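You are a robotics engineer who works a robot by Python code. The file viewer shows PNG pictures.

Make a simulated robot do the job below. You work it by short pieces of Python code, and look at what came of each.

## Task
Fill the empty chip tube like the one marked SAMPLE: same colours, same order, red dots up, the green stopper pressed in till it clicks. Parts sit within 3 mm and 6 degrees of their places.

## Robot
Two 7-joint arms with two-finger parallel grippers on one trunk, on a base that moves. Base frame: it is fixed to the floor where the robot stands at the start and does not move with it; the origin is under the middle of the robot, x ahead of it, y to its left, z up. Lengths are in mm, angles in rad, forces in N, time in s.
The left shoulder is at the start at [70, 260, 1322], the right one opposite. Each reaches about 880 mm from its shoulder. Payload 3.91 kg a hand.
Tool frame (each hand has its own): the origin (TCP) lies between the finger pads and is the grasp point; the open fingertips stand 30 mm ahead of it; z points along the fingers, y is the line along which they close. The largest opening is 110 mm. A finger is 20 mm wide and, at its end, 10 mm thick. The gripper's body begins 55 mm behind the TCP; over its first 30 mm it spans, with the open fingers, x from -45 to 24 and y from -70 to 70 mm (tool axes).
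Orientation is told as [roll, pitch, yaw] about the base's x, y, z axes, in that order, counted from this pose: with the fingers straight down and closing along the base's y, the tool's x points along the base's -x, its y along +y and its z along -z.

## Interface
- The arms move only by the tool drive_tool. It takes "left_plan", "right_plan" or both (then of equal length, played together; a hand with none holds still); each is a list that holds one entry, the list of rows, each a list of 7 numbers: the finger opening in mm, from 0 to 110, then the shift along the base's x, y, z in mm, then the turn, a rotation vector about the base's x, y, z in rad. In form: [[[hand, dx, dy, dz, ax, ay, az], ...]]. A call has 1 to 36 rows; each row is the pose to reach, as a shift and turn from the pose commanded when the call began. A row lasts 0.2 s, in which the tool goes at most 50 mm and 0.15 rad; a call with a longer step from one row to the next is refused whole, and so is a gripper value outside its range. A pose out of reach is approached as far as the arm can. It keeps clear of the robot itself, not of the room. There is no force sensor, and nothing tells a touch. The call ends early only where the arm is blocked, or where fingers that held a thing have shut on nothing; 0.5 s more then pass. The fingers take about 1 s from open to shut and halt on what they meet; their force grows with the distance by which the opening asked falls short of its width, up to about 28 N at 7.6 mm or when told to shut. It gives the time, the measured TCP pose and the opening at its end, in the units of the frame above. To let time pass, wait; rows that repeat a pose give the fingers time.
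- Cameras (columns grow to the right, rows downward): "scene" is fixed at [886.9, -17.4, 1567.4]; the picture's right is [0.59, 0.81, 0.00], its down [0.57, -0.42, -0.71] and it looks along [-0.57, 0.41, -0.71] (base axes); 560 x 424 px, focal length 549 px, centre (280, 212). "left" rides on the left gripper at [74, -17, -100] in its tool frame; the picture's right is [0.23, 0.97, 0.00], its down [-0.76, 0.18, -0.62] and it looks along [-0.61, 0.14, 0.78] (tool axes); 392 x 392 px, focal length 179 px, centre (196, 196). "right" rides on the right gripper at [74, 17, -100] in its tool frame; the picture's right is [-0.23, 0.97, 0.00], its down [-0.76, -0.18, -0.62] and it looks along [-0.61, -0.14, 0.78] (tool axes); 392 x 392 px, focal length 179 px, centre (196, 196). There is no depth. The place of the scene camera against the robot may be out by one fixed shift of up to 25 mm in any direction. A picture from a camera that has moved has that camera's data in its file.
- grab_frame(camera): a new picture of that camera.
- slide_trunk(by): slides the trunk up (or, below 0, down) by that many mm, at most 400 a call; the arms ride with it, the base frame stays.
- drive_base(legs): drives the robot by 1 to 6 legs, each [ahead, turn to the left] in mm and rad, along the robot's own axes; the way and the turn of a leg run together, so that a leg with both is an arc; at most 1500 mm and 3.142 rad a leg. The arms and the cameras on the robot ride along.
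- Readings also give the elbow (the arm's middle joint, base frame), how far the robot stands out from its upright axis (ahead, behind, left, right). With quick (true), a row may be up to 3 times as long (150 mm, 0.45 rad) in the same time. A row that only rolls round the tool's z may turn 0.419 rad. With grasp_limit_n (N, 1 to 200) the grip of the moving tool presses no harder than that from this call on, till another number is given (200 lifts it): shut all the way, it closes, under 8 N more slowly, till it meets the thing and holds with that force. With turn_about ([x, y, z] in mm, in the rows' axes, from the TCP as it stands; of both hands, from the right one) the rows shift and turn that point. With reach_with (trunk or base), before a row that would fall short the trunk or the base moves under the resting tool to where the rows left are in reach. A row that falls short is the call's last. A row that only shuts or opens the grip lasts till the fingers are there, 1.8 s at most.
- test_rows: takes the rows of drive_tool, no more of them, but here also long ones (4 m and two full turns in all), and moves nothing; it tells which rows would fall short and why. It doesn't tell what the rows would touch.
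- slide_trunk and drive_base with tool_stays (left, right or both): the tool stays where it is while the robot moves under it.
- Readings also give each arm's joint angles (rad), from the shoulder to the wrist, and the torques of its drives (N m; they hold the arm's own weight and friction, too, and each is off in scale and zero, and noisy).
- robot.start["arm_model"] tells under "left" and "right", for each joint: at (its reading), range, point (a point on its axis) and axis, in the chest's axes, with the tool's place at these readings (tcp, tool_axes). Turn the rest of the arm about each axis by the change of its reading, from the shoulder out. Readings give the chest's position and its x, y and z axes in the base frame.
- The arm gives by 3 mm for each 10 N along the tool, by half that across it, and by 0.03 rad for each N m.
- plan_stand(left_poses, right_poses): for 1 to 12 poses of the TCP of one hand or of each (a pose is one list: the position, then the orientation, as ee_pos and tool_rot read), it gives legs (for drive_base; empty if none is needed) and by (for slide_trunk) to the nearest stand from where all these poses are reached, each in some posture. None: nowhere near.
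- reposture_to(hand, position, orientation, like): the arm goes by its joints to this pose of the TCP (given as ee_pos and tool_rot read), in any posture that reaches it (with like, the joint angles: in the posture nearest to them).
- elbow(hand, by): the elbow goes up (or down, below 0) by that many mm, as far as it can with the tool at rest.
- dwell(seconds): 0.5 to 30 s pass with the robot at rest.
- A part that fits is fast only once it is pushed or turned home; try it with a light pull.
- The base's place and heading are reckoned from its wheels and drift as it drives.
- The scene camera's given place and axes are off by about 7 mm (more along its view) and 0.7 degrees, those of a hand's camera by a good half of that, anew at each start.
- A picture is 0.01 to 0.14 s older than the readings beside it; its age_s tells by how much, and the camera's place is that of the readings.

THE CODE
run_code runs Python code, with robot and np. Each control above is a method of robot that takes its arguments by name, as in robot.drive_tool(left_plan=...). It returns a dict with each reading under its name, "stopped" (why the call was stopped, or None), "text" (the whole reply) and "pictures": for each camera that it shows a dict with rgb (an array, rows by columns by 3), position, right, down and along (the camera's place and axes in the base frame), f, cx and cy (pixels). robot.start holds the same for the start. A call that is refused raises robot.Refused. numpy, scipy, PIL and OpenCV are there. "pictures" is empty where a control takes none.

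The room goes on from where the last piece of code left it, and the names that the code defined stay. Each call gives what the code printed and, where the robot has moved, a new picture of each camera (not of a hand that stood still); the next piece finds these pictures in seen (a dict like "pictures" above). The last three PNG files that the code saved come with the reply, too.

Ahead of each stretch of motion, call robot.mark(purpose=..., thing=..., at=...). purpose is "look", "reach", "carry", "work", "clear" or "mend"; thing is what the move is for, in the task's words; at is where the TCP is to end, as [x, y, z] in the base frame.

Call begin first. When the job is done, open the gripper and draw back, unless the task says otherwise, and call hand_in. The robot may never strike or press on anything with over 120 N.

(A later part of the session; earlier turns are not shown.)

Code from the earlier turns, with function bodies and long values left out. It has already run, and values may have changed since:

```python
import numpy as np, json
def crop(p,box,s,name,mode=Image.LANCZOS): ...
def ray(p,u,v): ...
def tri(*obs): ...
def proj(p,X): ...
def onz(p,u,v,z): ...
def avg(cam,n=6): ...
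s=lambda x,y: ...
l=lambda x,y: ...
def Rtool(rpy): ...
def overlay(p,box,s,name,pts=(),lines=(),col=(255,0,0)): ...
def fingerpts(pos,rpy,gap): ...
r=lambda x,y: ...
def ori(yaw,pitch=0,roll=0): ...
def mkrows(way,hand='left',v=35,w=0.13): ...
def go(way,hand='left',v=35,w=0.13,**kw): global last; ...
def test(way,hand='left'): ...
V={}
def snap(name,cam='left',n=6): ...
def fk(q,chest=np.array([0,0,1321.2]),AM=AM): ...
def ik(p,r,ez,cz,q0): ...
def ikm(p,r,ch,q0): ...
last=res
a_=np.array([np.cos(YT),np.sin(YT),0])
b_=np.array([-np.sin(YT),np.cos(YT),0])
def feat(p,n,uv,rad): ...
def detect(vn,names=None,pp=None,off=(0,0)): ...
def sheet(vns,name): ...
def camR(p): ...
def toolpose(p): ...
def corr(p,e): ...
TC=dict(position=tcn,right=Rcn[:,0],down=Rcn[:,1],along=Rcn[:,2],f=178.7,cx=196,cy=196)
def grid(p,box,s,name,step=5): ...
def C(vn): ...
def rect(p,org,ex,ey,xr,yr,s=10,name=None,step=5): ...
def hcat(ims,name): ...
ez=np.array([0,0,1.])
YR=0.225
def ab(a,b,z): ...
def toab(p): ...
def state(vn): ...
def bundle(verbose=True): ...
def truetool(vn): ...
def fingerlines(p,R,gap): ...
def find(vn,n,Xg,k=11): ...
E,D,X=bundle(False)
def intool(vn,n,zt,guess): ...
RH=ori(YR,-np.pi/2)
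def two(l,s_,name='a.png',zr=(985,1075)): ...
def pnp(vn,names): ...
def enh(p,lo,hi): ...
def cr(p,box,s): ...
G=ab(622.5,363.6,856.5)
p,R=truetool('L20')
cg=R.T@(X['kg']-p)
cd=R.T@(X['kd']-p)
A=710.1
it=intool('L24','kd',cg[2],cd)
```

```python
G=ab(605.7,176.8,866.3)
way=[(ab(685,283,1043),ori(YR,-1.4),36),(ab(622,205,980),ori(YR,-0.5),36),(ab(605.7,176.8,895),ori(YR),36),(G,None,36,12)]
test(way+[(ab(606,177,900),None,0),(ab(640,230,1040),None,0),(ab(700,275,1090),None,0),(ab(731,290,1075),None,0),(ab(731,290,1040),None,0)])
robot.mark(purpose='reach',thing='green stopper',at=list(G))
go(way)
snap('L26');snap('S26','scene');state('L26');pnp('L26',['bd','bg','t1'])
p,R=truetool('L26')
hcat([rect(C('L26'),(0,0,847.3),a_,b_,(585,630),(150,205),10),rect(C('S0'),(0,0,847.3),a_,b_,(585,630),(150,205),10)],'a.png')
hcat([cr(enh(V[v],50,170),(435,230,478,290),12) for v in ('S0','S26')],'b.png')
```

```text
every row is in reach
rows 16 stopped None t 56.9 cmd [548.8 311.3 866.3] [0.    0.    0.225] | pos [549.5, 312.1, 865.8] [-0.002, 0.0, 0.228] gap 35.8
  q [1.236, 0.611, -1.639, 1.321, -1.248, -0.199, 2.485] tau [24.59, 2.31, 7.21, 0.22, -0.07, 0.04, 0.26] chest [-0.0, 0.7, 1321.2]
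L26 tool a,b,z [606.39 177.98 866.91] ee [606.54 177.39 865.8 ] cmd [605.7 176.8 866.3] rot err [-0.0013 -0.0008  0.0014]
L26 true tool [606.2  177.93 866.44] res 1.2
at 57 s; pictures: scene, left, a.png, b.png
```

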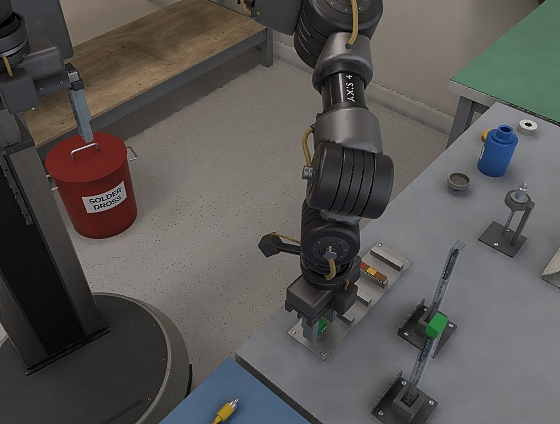

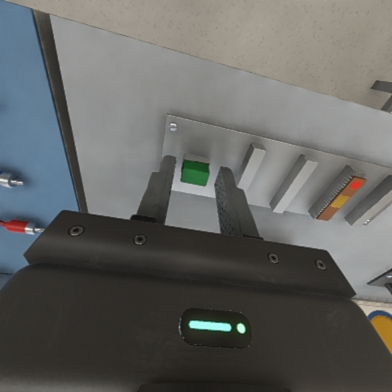

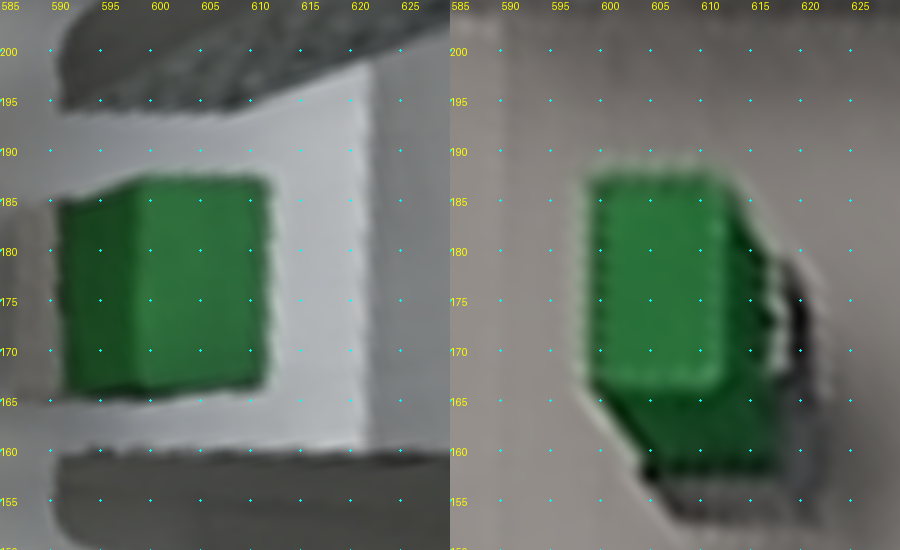

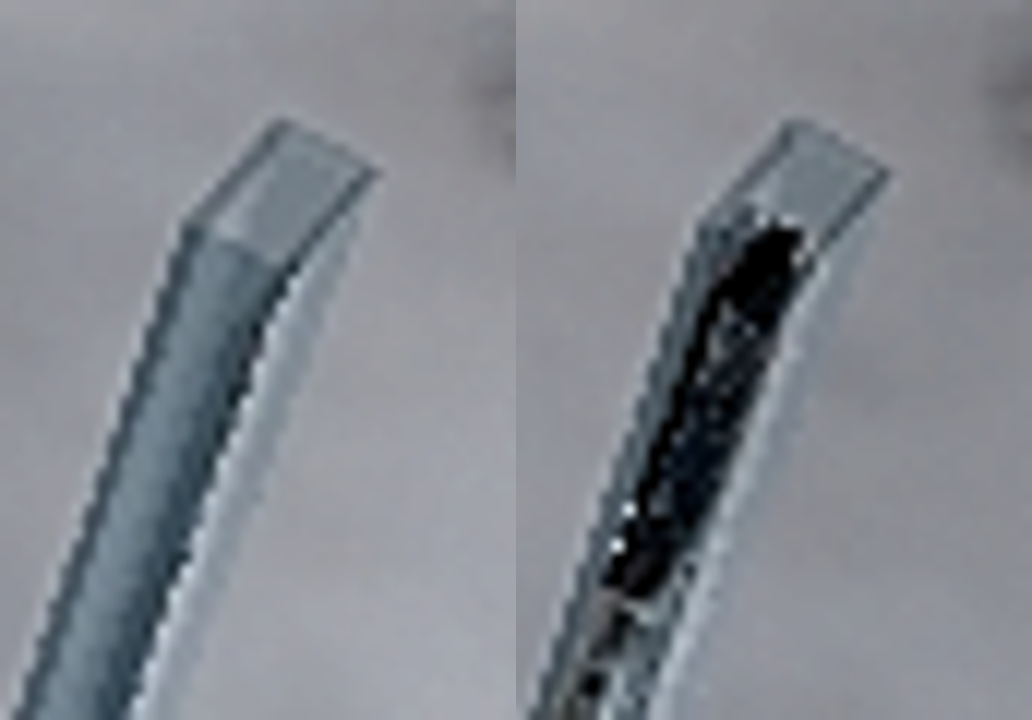

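```python
G=ab(605.2,176.1,866.3)
go([(G,None,30),(G,None,0)],grasp_limit_n=200)
snap('L27')
if 18<last['left_finger_gap']<23:
    robot.mark(purpose='carry',thing='green stopper',at=list(ab(731,290,1052)))
    go([(ab(605.2,176.1,890),None,0,12),(ab(635,220,1025),None,0),(ab(690,268,1082),None,0),(ab(724,286,1080),None,0),(ab(731,290,1066),None,0,10)])
    snap('L28');snap('S28','scene');state('L28')
    hcat([cr(V[v],(160,100,235,200),9) for v in ('L27','L28')],'b.png')
    two('L28','S28',zr=(970,1060))
    crop(V['S28'],(430,200,490,280),12,'c.png')
```

```text
rows 2 stopped None t 57.8 cmd [548.5 310.5 866.3] [0.    0.    0.225] | pos [548.1, 310.4, 866.6] [-0.002, 0.001, 0.228] gap 21.0
  q [1.236, 0.611, -1.637, 1.326, -1.251, -0.201, 2.491] tau [24.58, 2.28, 7.06, -0.04, -0.08, 0.12, 0.19] chest [-0.0, 0.5, 1321.2]
rows 14 stopped None t 61.1 cmd [ 644.7  450.3 1066. ] [0.    0.    0.225] | pos [645.2, 449.4, 1065.0] [0.0, 0.001, 0.228] gap 21.0
  q [1.77, 0.541, -2.183, 0.848, -1.292, 0.461, 2.117] tau [28.12, -1.0, 5.16, -3.85, -0.06, 0.03, 0.25] chest [0.4, 0.7, 1320.8]
L28 tool a,b,z [ 732.03  289.46 1066.1 ] ee [ 731.24  289.01 1065.  ] cmd [ 731.  290. 1066.] rot err [-0.0004  0.0013  0.0028]
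at 61 s; pictures: scene, left, b.png, a.png, c.png
```

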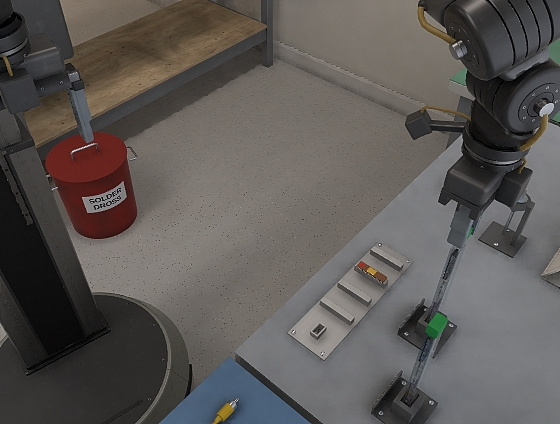

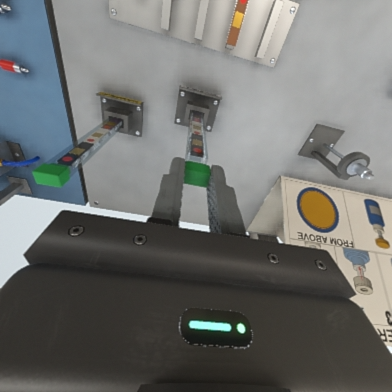

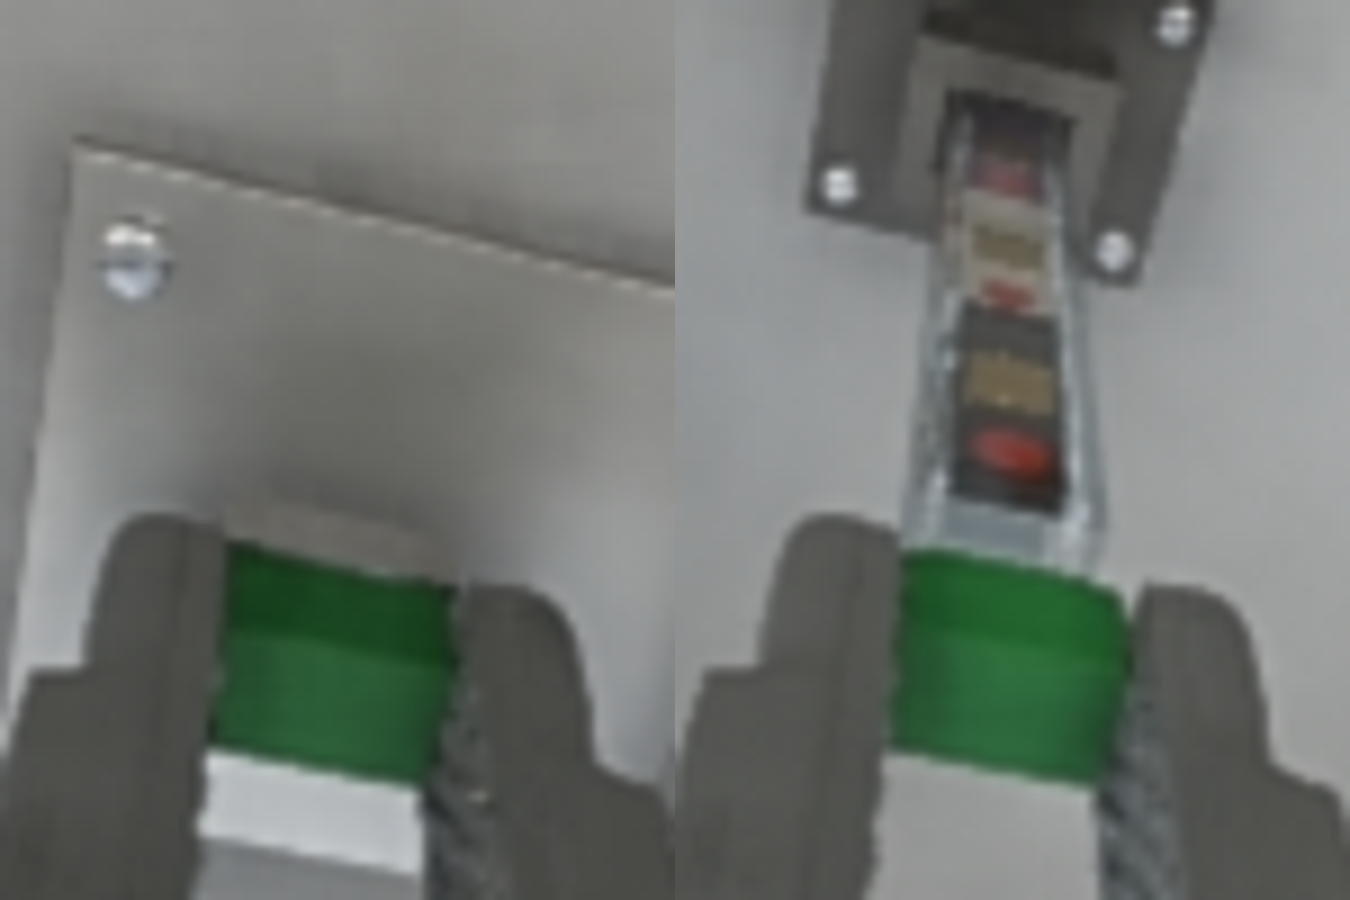

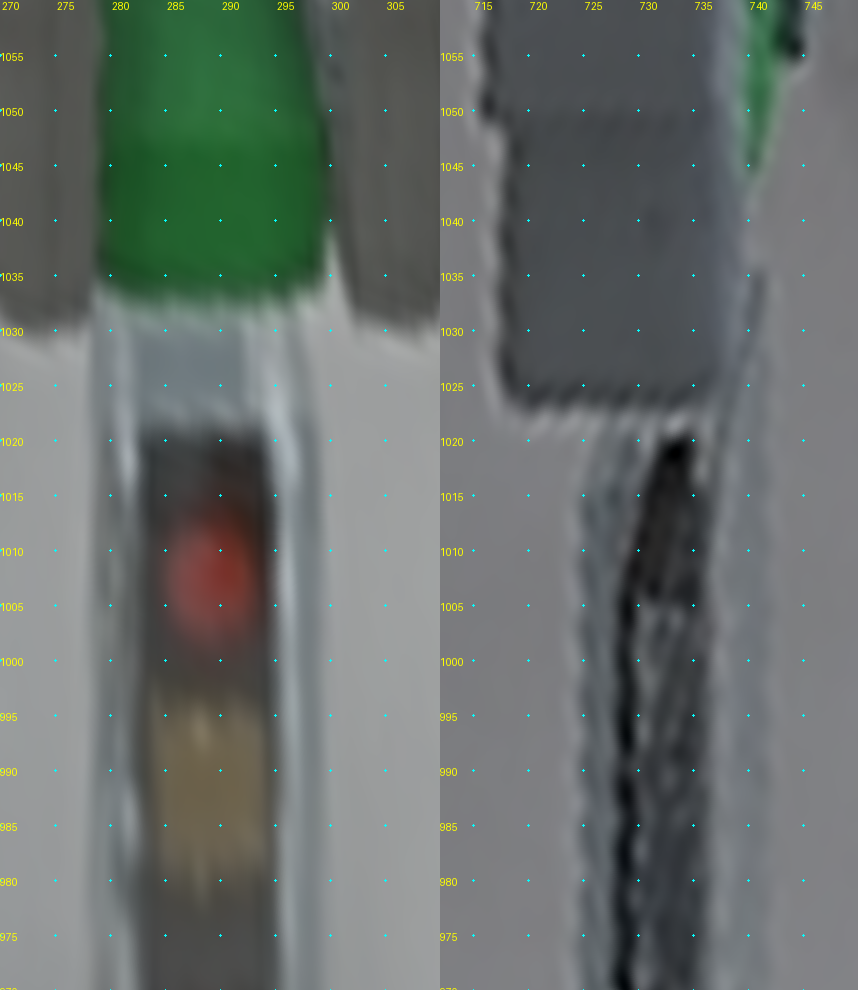

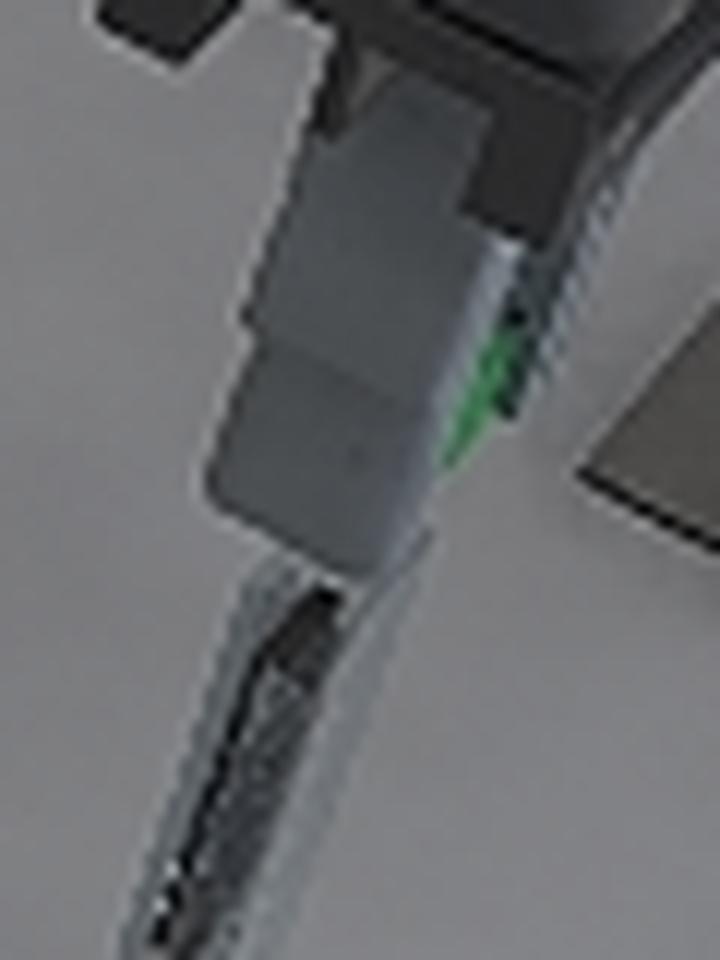

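```python
snap('S28b','scene',12)
hcat([rect(enh(C('S28b'),30,160),290*b_,a_,ez,(708,752),(1000,1065),16),rect(enh(C('S26'),30,160),290*b_,a_,ez,(708,752),(1000,1065),16)],'a.png')
pc=corr(TC,E['left']);pc['rgb']=V['L28']['rgb']
hcat([rect(enh(pc,0,180),(0,0,19.1),(-1,0,0),(0,1,0),(-20,15),(-18,18),18),rect(enh(C('L28'),0,180),(0,0,1018.5),a_,b_,(712,750),(272,308),18)],'b.png')
```

```text
at 61 s; pictures: a.png, b.png
```

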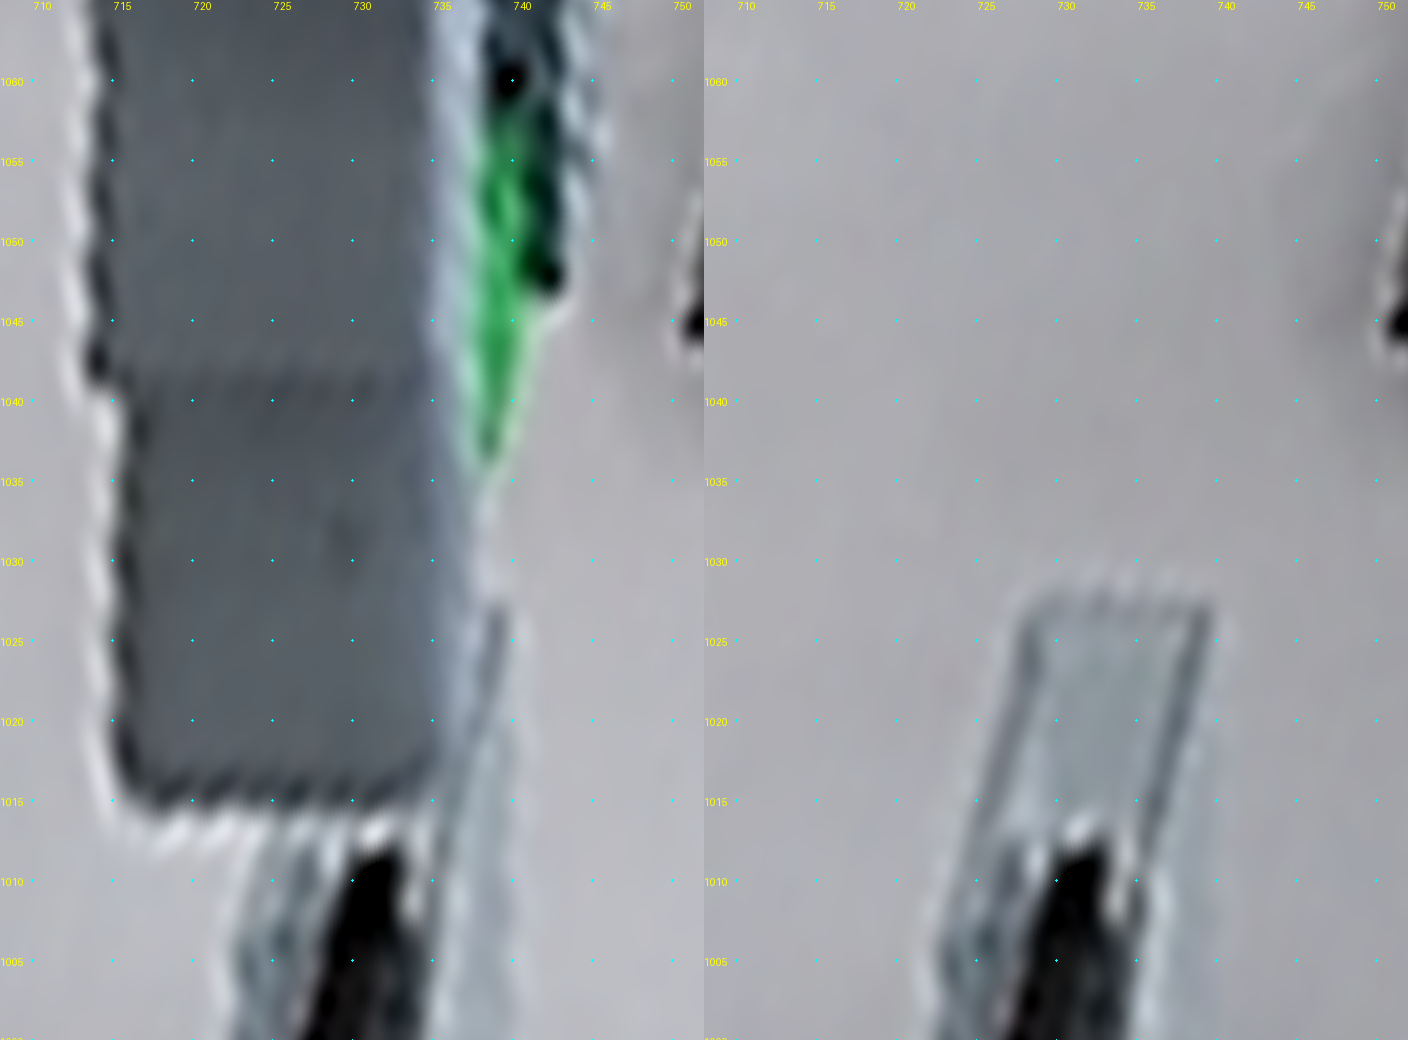

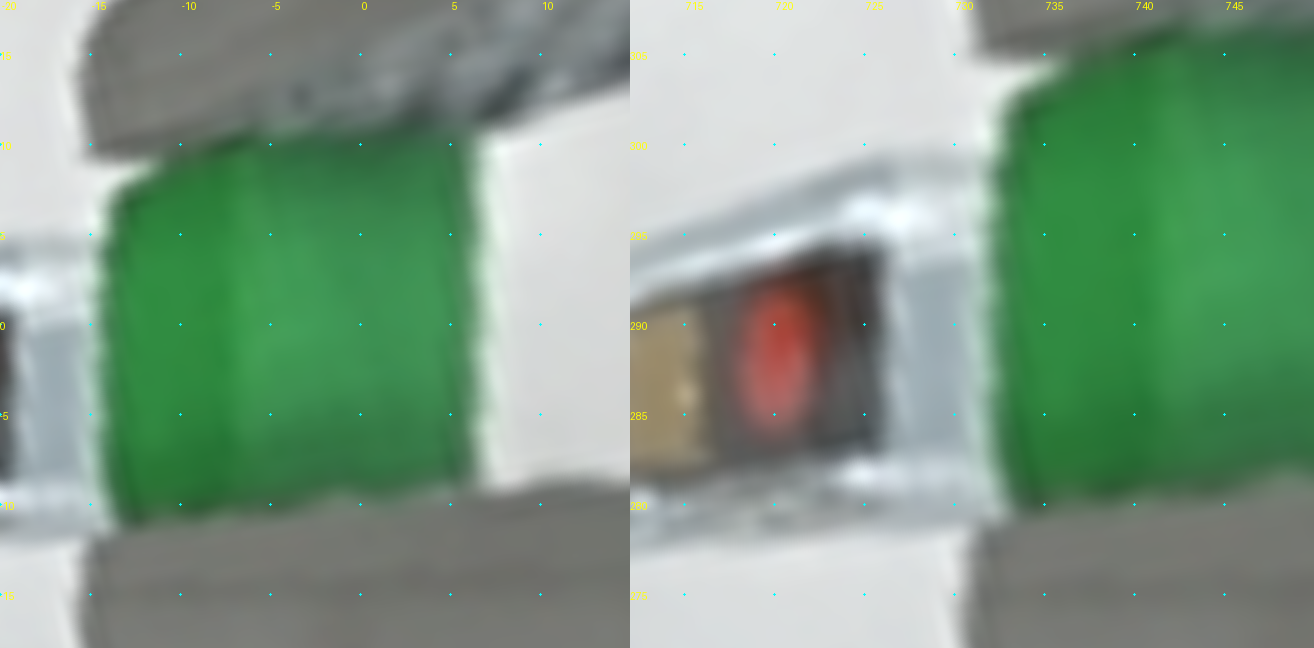

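```python
go([(ab(731.4,289.6,1063),None,0),(ab(731.4,289.6,1055),None,0,3)])
snap('L29');snap('S29','scene');state('L29')
two('L29','S29',zr=(970,1060))
def stop_view(vs,name='b.png'):
    ims=[]
    for v in vs:
        pc=corr(TC,E['left']);pc['rgb']=V[v]['rgb'];ims.append(rect(enh(pc,0,200),(7,0,0),(0,1,0),(0,0,-1),(-16,16),(-85,10),10))
    hcat(ims,name)
stop_view(['L28','L29'])
```

```text
rows 4 stopped None t 62.2 cmd [ 645.2  450.  1055. ] [0.    0.    0.225] | pos [645.1, 450.6, 1053.2] [-0.002, 0.001, 0.228] gap 21.0
  q [1.745, 0.538, -2.18, 0.834, -1.274, 0.457, 2.117] tau [28.09, -0.79, 5.08, -3.91, 0.02, 0.02, 0.26] chest [0.1, 0.6, 1320.8]
L29 tool a,b,z [ 731.97  288.41 1054.61] ee [ 731.42  290.2  1053.2 ] cmd [ 731.4  289.6 1055. ] rot err [-0.0009  0.0009  0.0015]
at 62 s; pictures: scene, left, a.png, b.png
```

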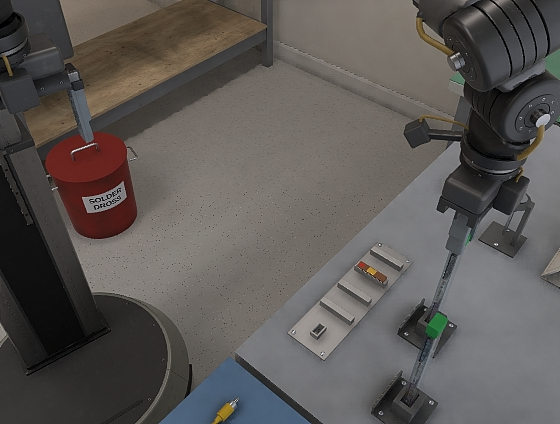

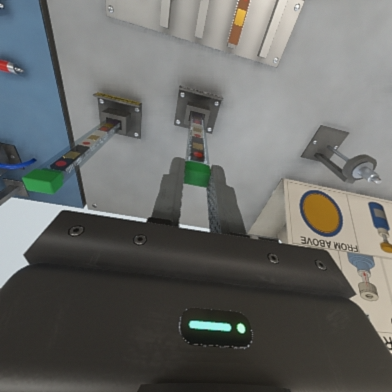

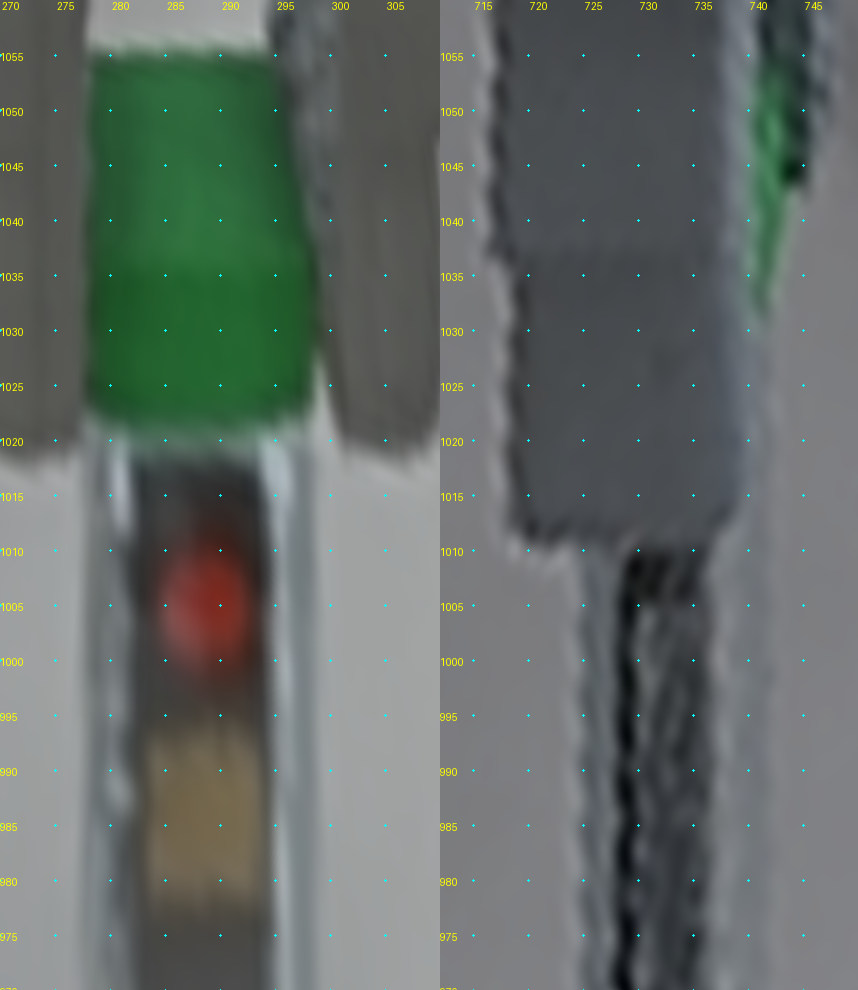

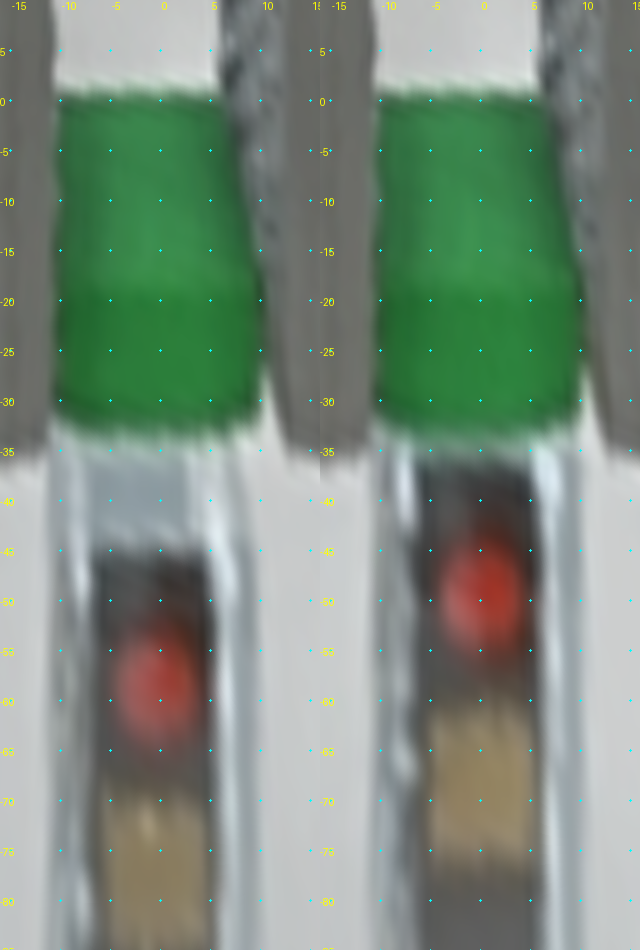

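```python
tau0=np.array(last['left_joint torques'])
def force():
    q=np.array(last['left_joint angles']);J=np.array([(fk(q+1e-4*np.eye(7)[i])[0]-fk(q)[0])/1e-1 for i in range(7)])
    dt=np.array(last['left_joint torques'])-tau0
    print('force by the hand: z only',(J[:,2]@dt/(J[:,2]@J[:,2])).round(1),'xyz',np.linalg.lstsq(J,dt,rcond=None)[0].round(1))
robot.mark(purpose='work',thing='green stopper',at=list(ab(731.1,289.6,1051)))
go([(ab(731.1,289.6,1045),None,0,2),(ab(731.1,289.6,1045),None,0)]);force()
snap('L30');snap('S30','scene');state('L30')
two('L30','S30',zr=(970,1060));stop_view(['L28','L29','L30'])
```

```text
rows 7 stopped None t 63.8 cmd [ 644.9  449.9 1045. ] [0.    0.    0.225] | pos [644.8, 448.9, 1050.9] [0.002, -0.002, 0.228] gap 21.0
  q [1.737, 0.541, -2.171, 0.84, -1.267, 0.443, 2.122] tau [21.17, -0.75, 4.05, -2.25, 0.15, 0.3, 0.26] chest [-2.0, -0.6, 1319.9]
force by the hand: z only -11.8 xyz [  0.   -1.  -11.9]
L30 tool a,b,z [ 730.75  288.41 1050.87] ee [ 730.74  288.62 1050.9 ] cmd [ 731.1  289.6 1045. ] rot err [ 0.0024 -0.0042  0.0014]
at 64 s; pictures: scene, a.png, b.png
```

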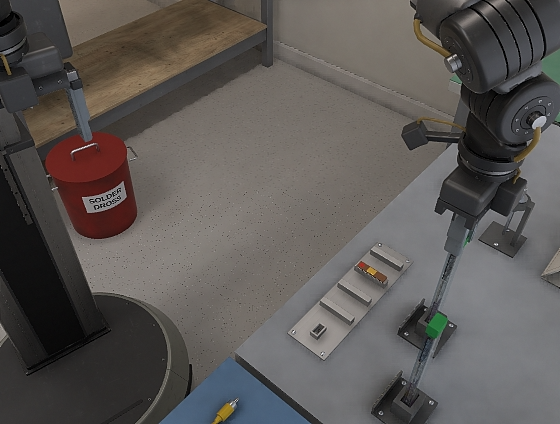

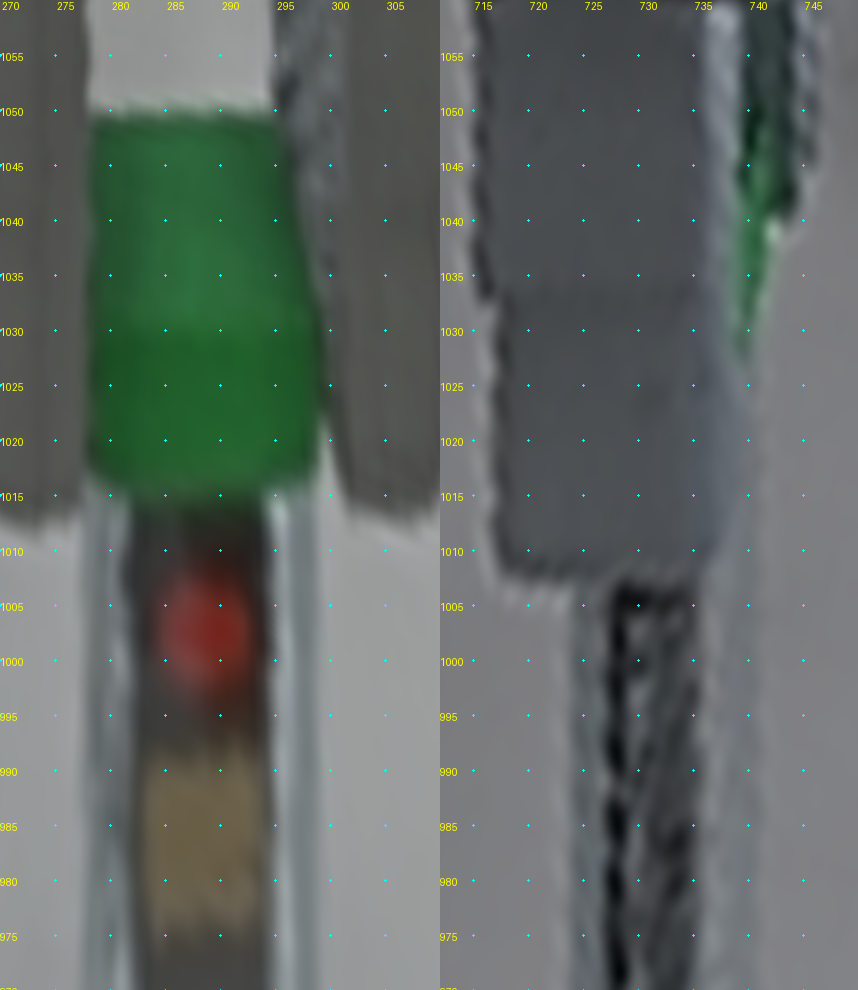

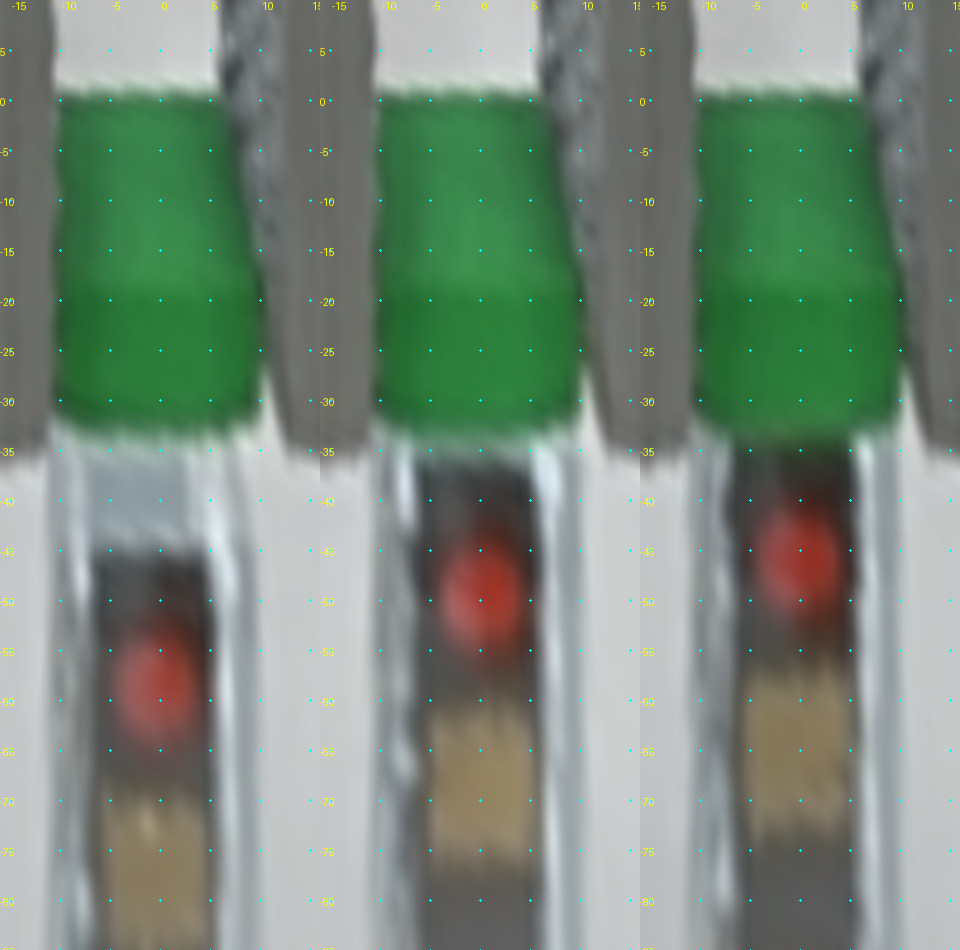

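```python
go([(ab(731.6,289.8,1040),None,0,2),(ab(731.6,289.8,1040),None,0)]);force()
snap('L31');snap('S31','scene');state('L31')
two('L31','S31',zr=(970,1060));stop_view(['L29','L30','L31'])
```

```text
rows 4 stopped None t 64.7 cmd [ 645.4  450.2 1040. ] [0.    0.    0.225] | pos [645.0, 449.1, 1050.9] [0.002, -0.004, 0.23] gap 21.0
  q [1.731, 0.534, -2.176, 0.82, -1.267, 0.454, 2.114] tau [15.3, -0.94, 2.86, -1.33, 0.35, 0.17, 0.26] chest [-2.6, -1.1, 1320.4]
force by the hand: z only -21.8 xyz [  1.6  -1.  -22.8]
L31 tool a,b,z [ 731.04  288.57 1050.81] ee [ 730.98  288.77 1050.9 ] cmd [ 731.6  289.8 1040. ] rot err [ 0.0015 -0.0052  0.003 ]
at 65 s; pictures: scene, a.png, b.png
```

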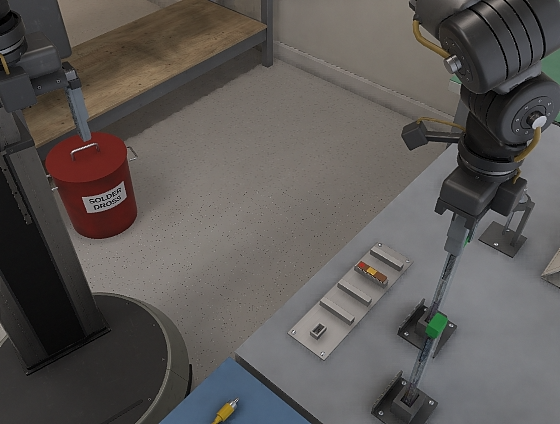

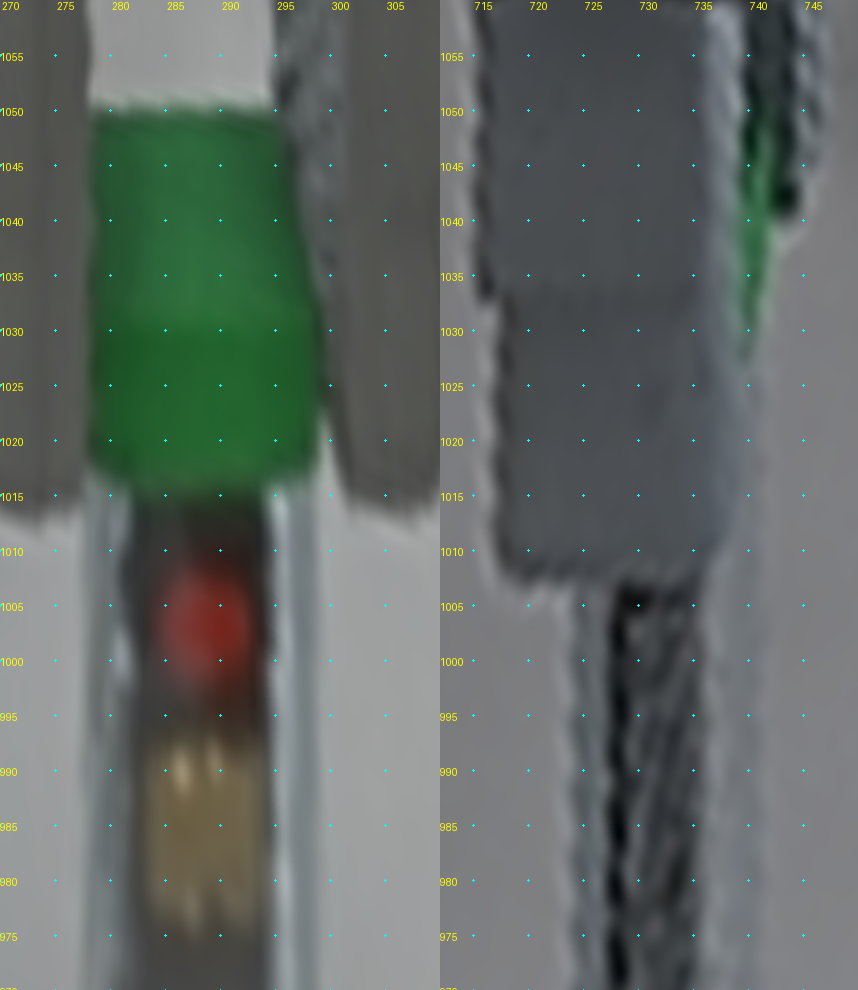

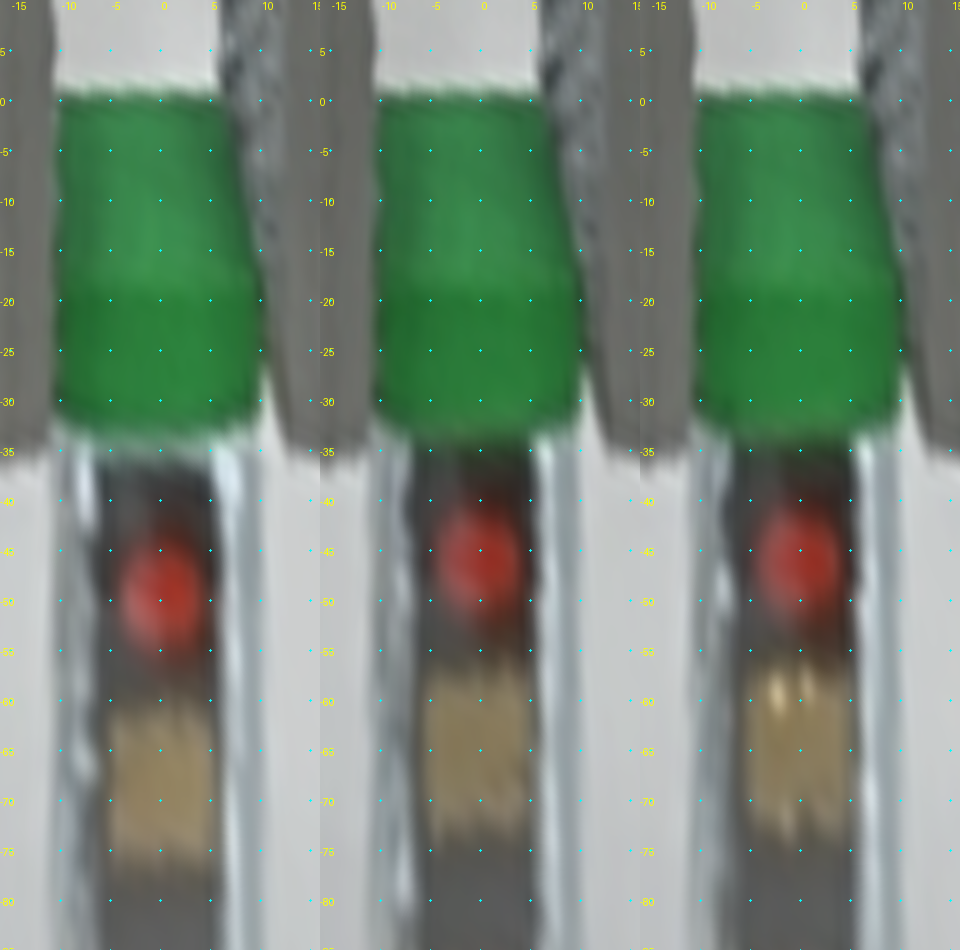

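```python
go([(ab(731.3,289.7,1050),None,0,5),(ab(731.3,289.7,1054.5),None,0,2.5),(ab(731.3,289.7,1054.5),None,0)]);force()
snap('L32');snap('S32','scene');state('L32')
two('L32','S32',zr=(970,1060));stop_view(['L29','L31','L32'])
```

```text
rows 6 stopped None t 66.1 cmd [ 645.1  450.1 1054.5] [0.    0.    0.225] | pos [644.7, 449.2, 1053.8] [-0.001, 0.001, 0.228] gap 21.0
  q [1.744, 0.543, -2.166, 0.84, -1.281, 0.445, 2.115] tau [28.23, -0.84, 5.15, -3.71, -0.03, 0.05, 0.26] chest [1.1, 0.8, 1320.2]
force by the hand: z only 0.2 xyz [-0.5 -0.3  0.4]
L32 tool a,b,z [ 729.94  289.38 1053.84] ee [ 730.71  288.93 1053.8 ] cmd [ 731.3  289.7 1054.5] rot err [-0.001  -0.001   0.0014]
at 66 s; pictures: scene, a.png, b.png
```

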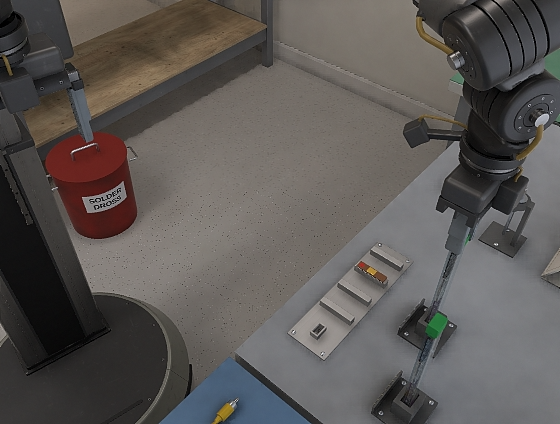

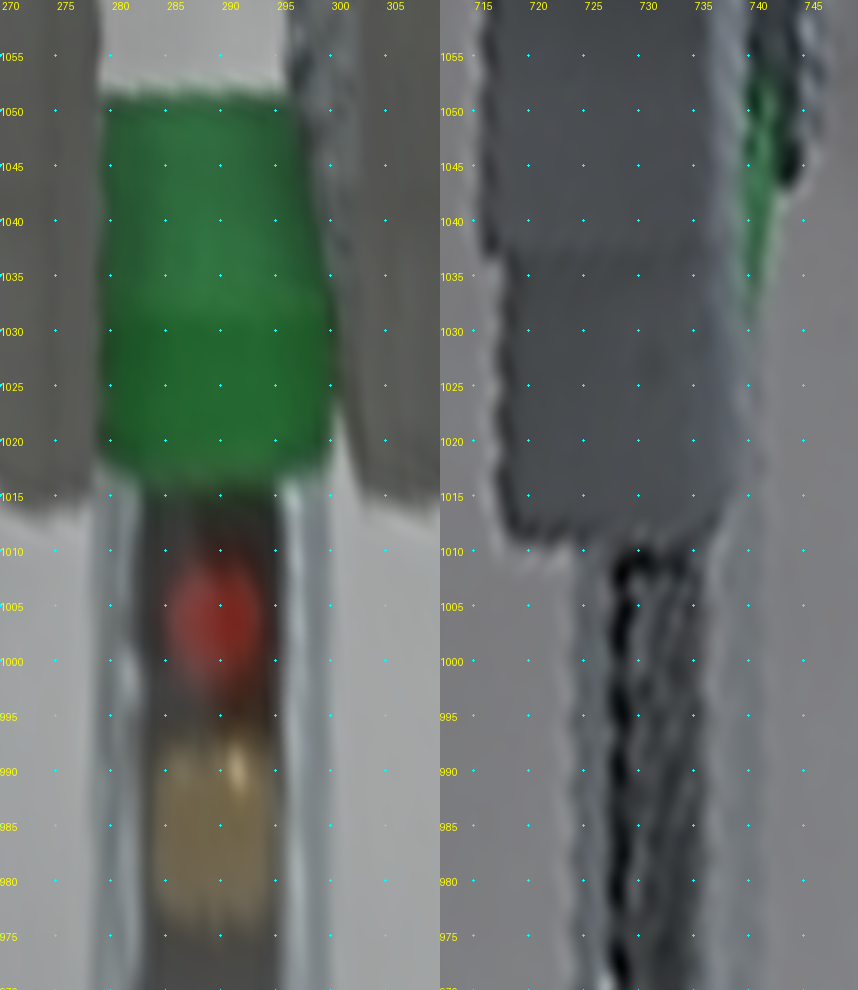

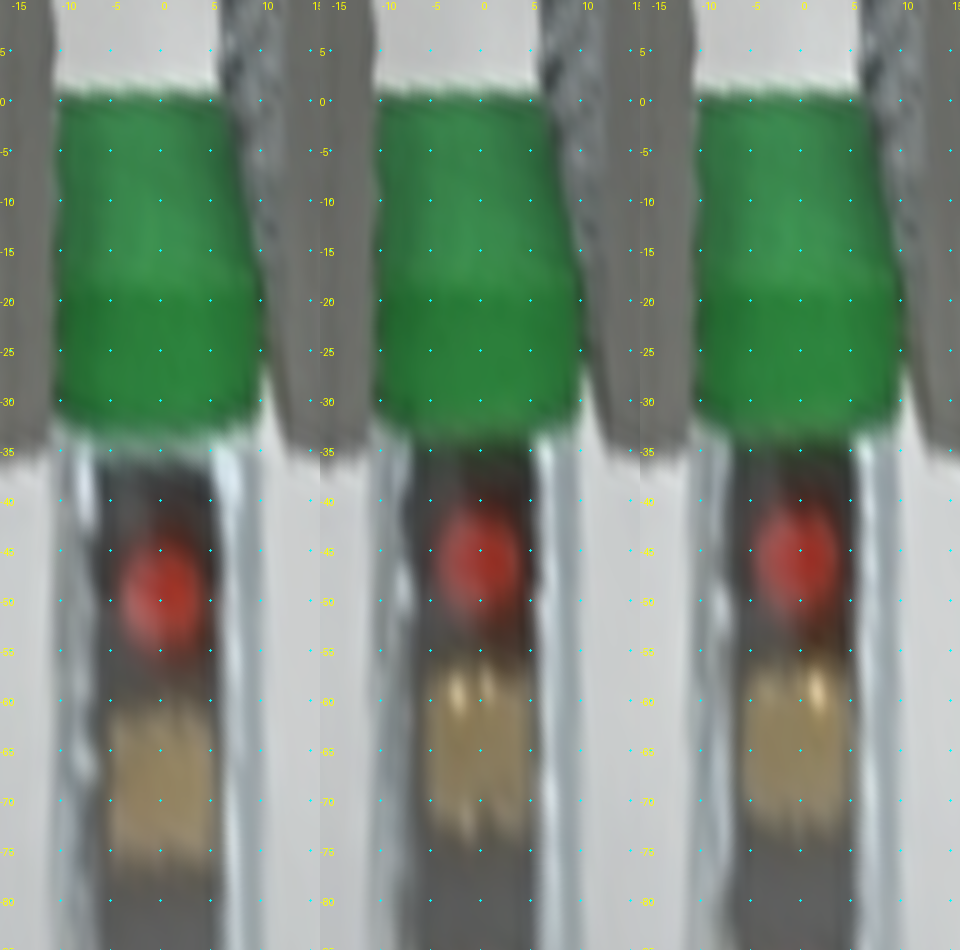

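```python
go([(ab(731.4,289.8,1050),None,0,2.5)]);force()
robot.mark(purpose='clear',thing='green stopper',at=list(ab(605,270,1075)))
go([(ab(731.4,289.8,1050.5),None,50),(ab(728,289.8,1082),None,55,16),(ab(680,283,1092),ori(YR,-0.45),80),(ab(605,270,1075),ori(YR,-1.0),100)])
snap('L33');snap('S33','scene')
hcat([rect(C('L33'),725*a_,b_,ez,(270,310),(840,1045),5,step=10),rect(C('L33'),763*a_,b_,ez,(143,183),(840,1045),5,step=10),rect(C('L33'),725*a_,b_,ez,(270,310),(965,1045),12),rect(C('L33'),763*a_,b_,ez,(143,183),(965,1045),12)],'a.png')
crop(V['S33'],(270,210,490,424),5,'b.png')
```

```text
rows 2 stopped None t 66.6 cmd [ 645.2  450.2 1050. ] [0.    0.    0.225] | pos [644.1, 449.6, 1050.7] [-0.003, 0.001, 0.228] gap 21.0
  q [1.737, 0.541, -2.168, 0.831, -1.276, 0.447, 2.114] tau [26.99, -1.31, 4.76, -4.24, 0.03, 0.11, 0.15] chest [1.2, 0.8, 1320.3]
force by the hand: z only -1.7 xyz [ 1.2 -0.1 -2.4]
rows 12 stopped None t 70.0 cmd [ 526.7  401.9 1075. ] [ 0.    -1.     0.225] | pos [526.9, 402.0, 1075.0] [0.005, -1.001, 0.221] gap 99.8
  q [1.674, 1.155, -2.072, 2.276, -0.648, -1.147, 2.45] tau [15.93, -1.07, 7.42, -0.08, 0.85, -0.5, 0.18] chest [0.6, -0.2, 1319.3]
at 70 s; pictures: scene, left, a.png, b.png
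```

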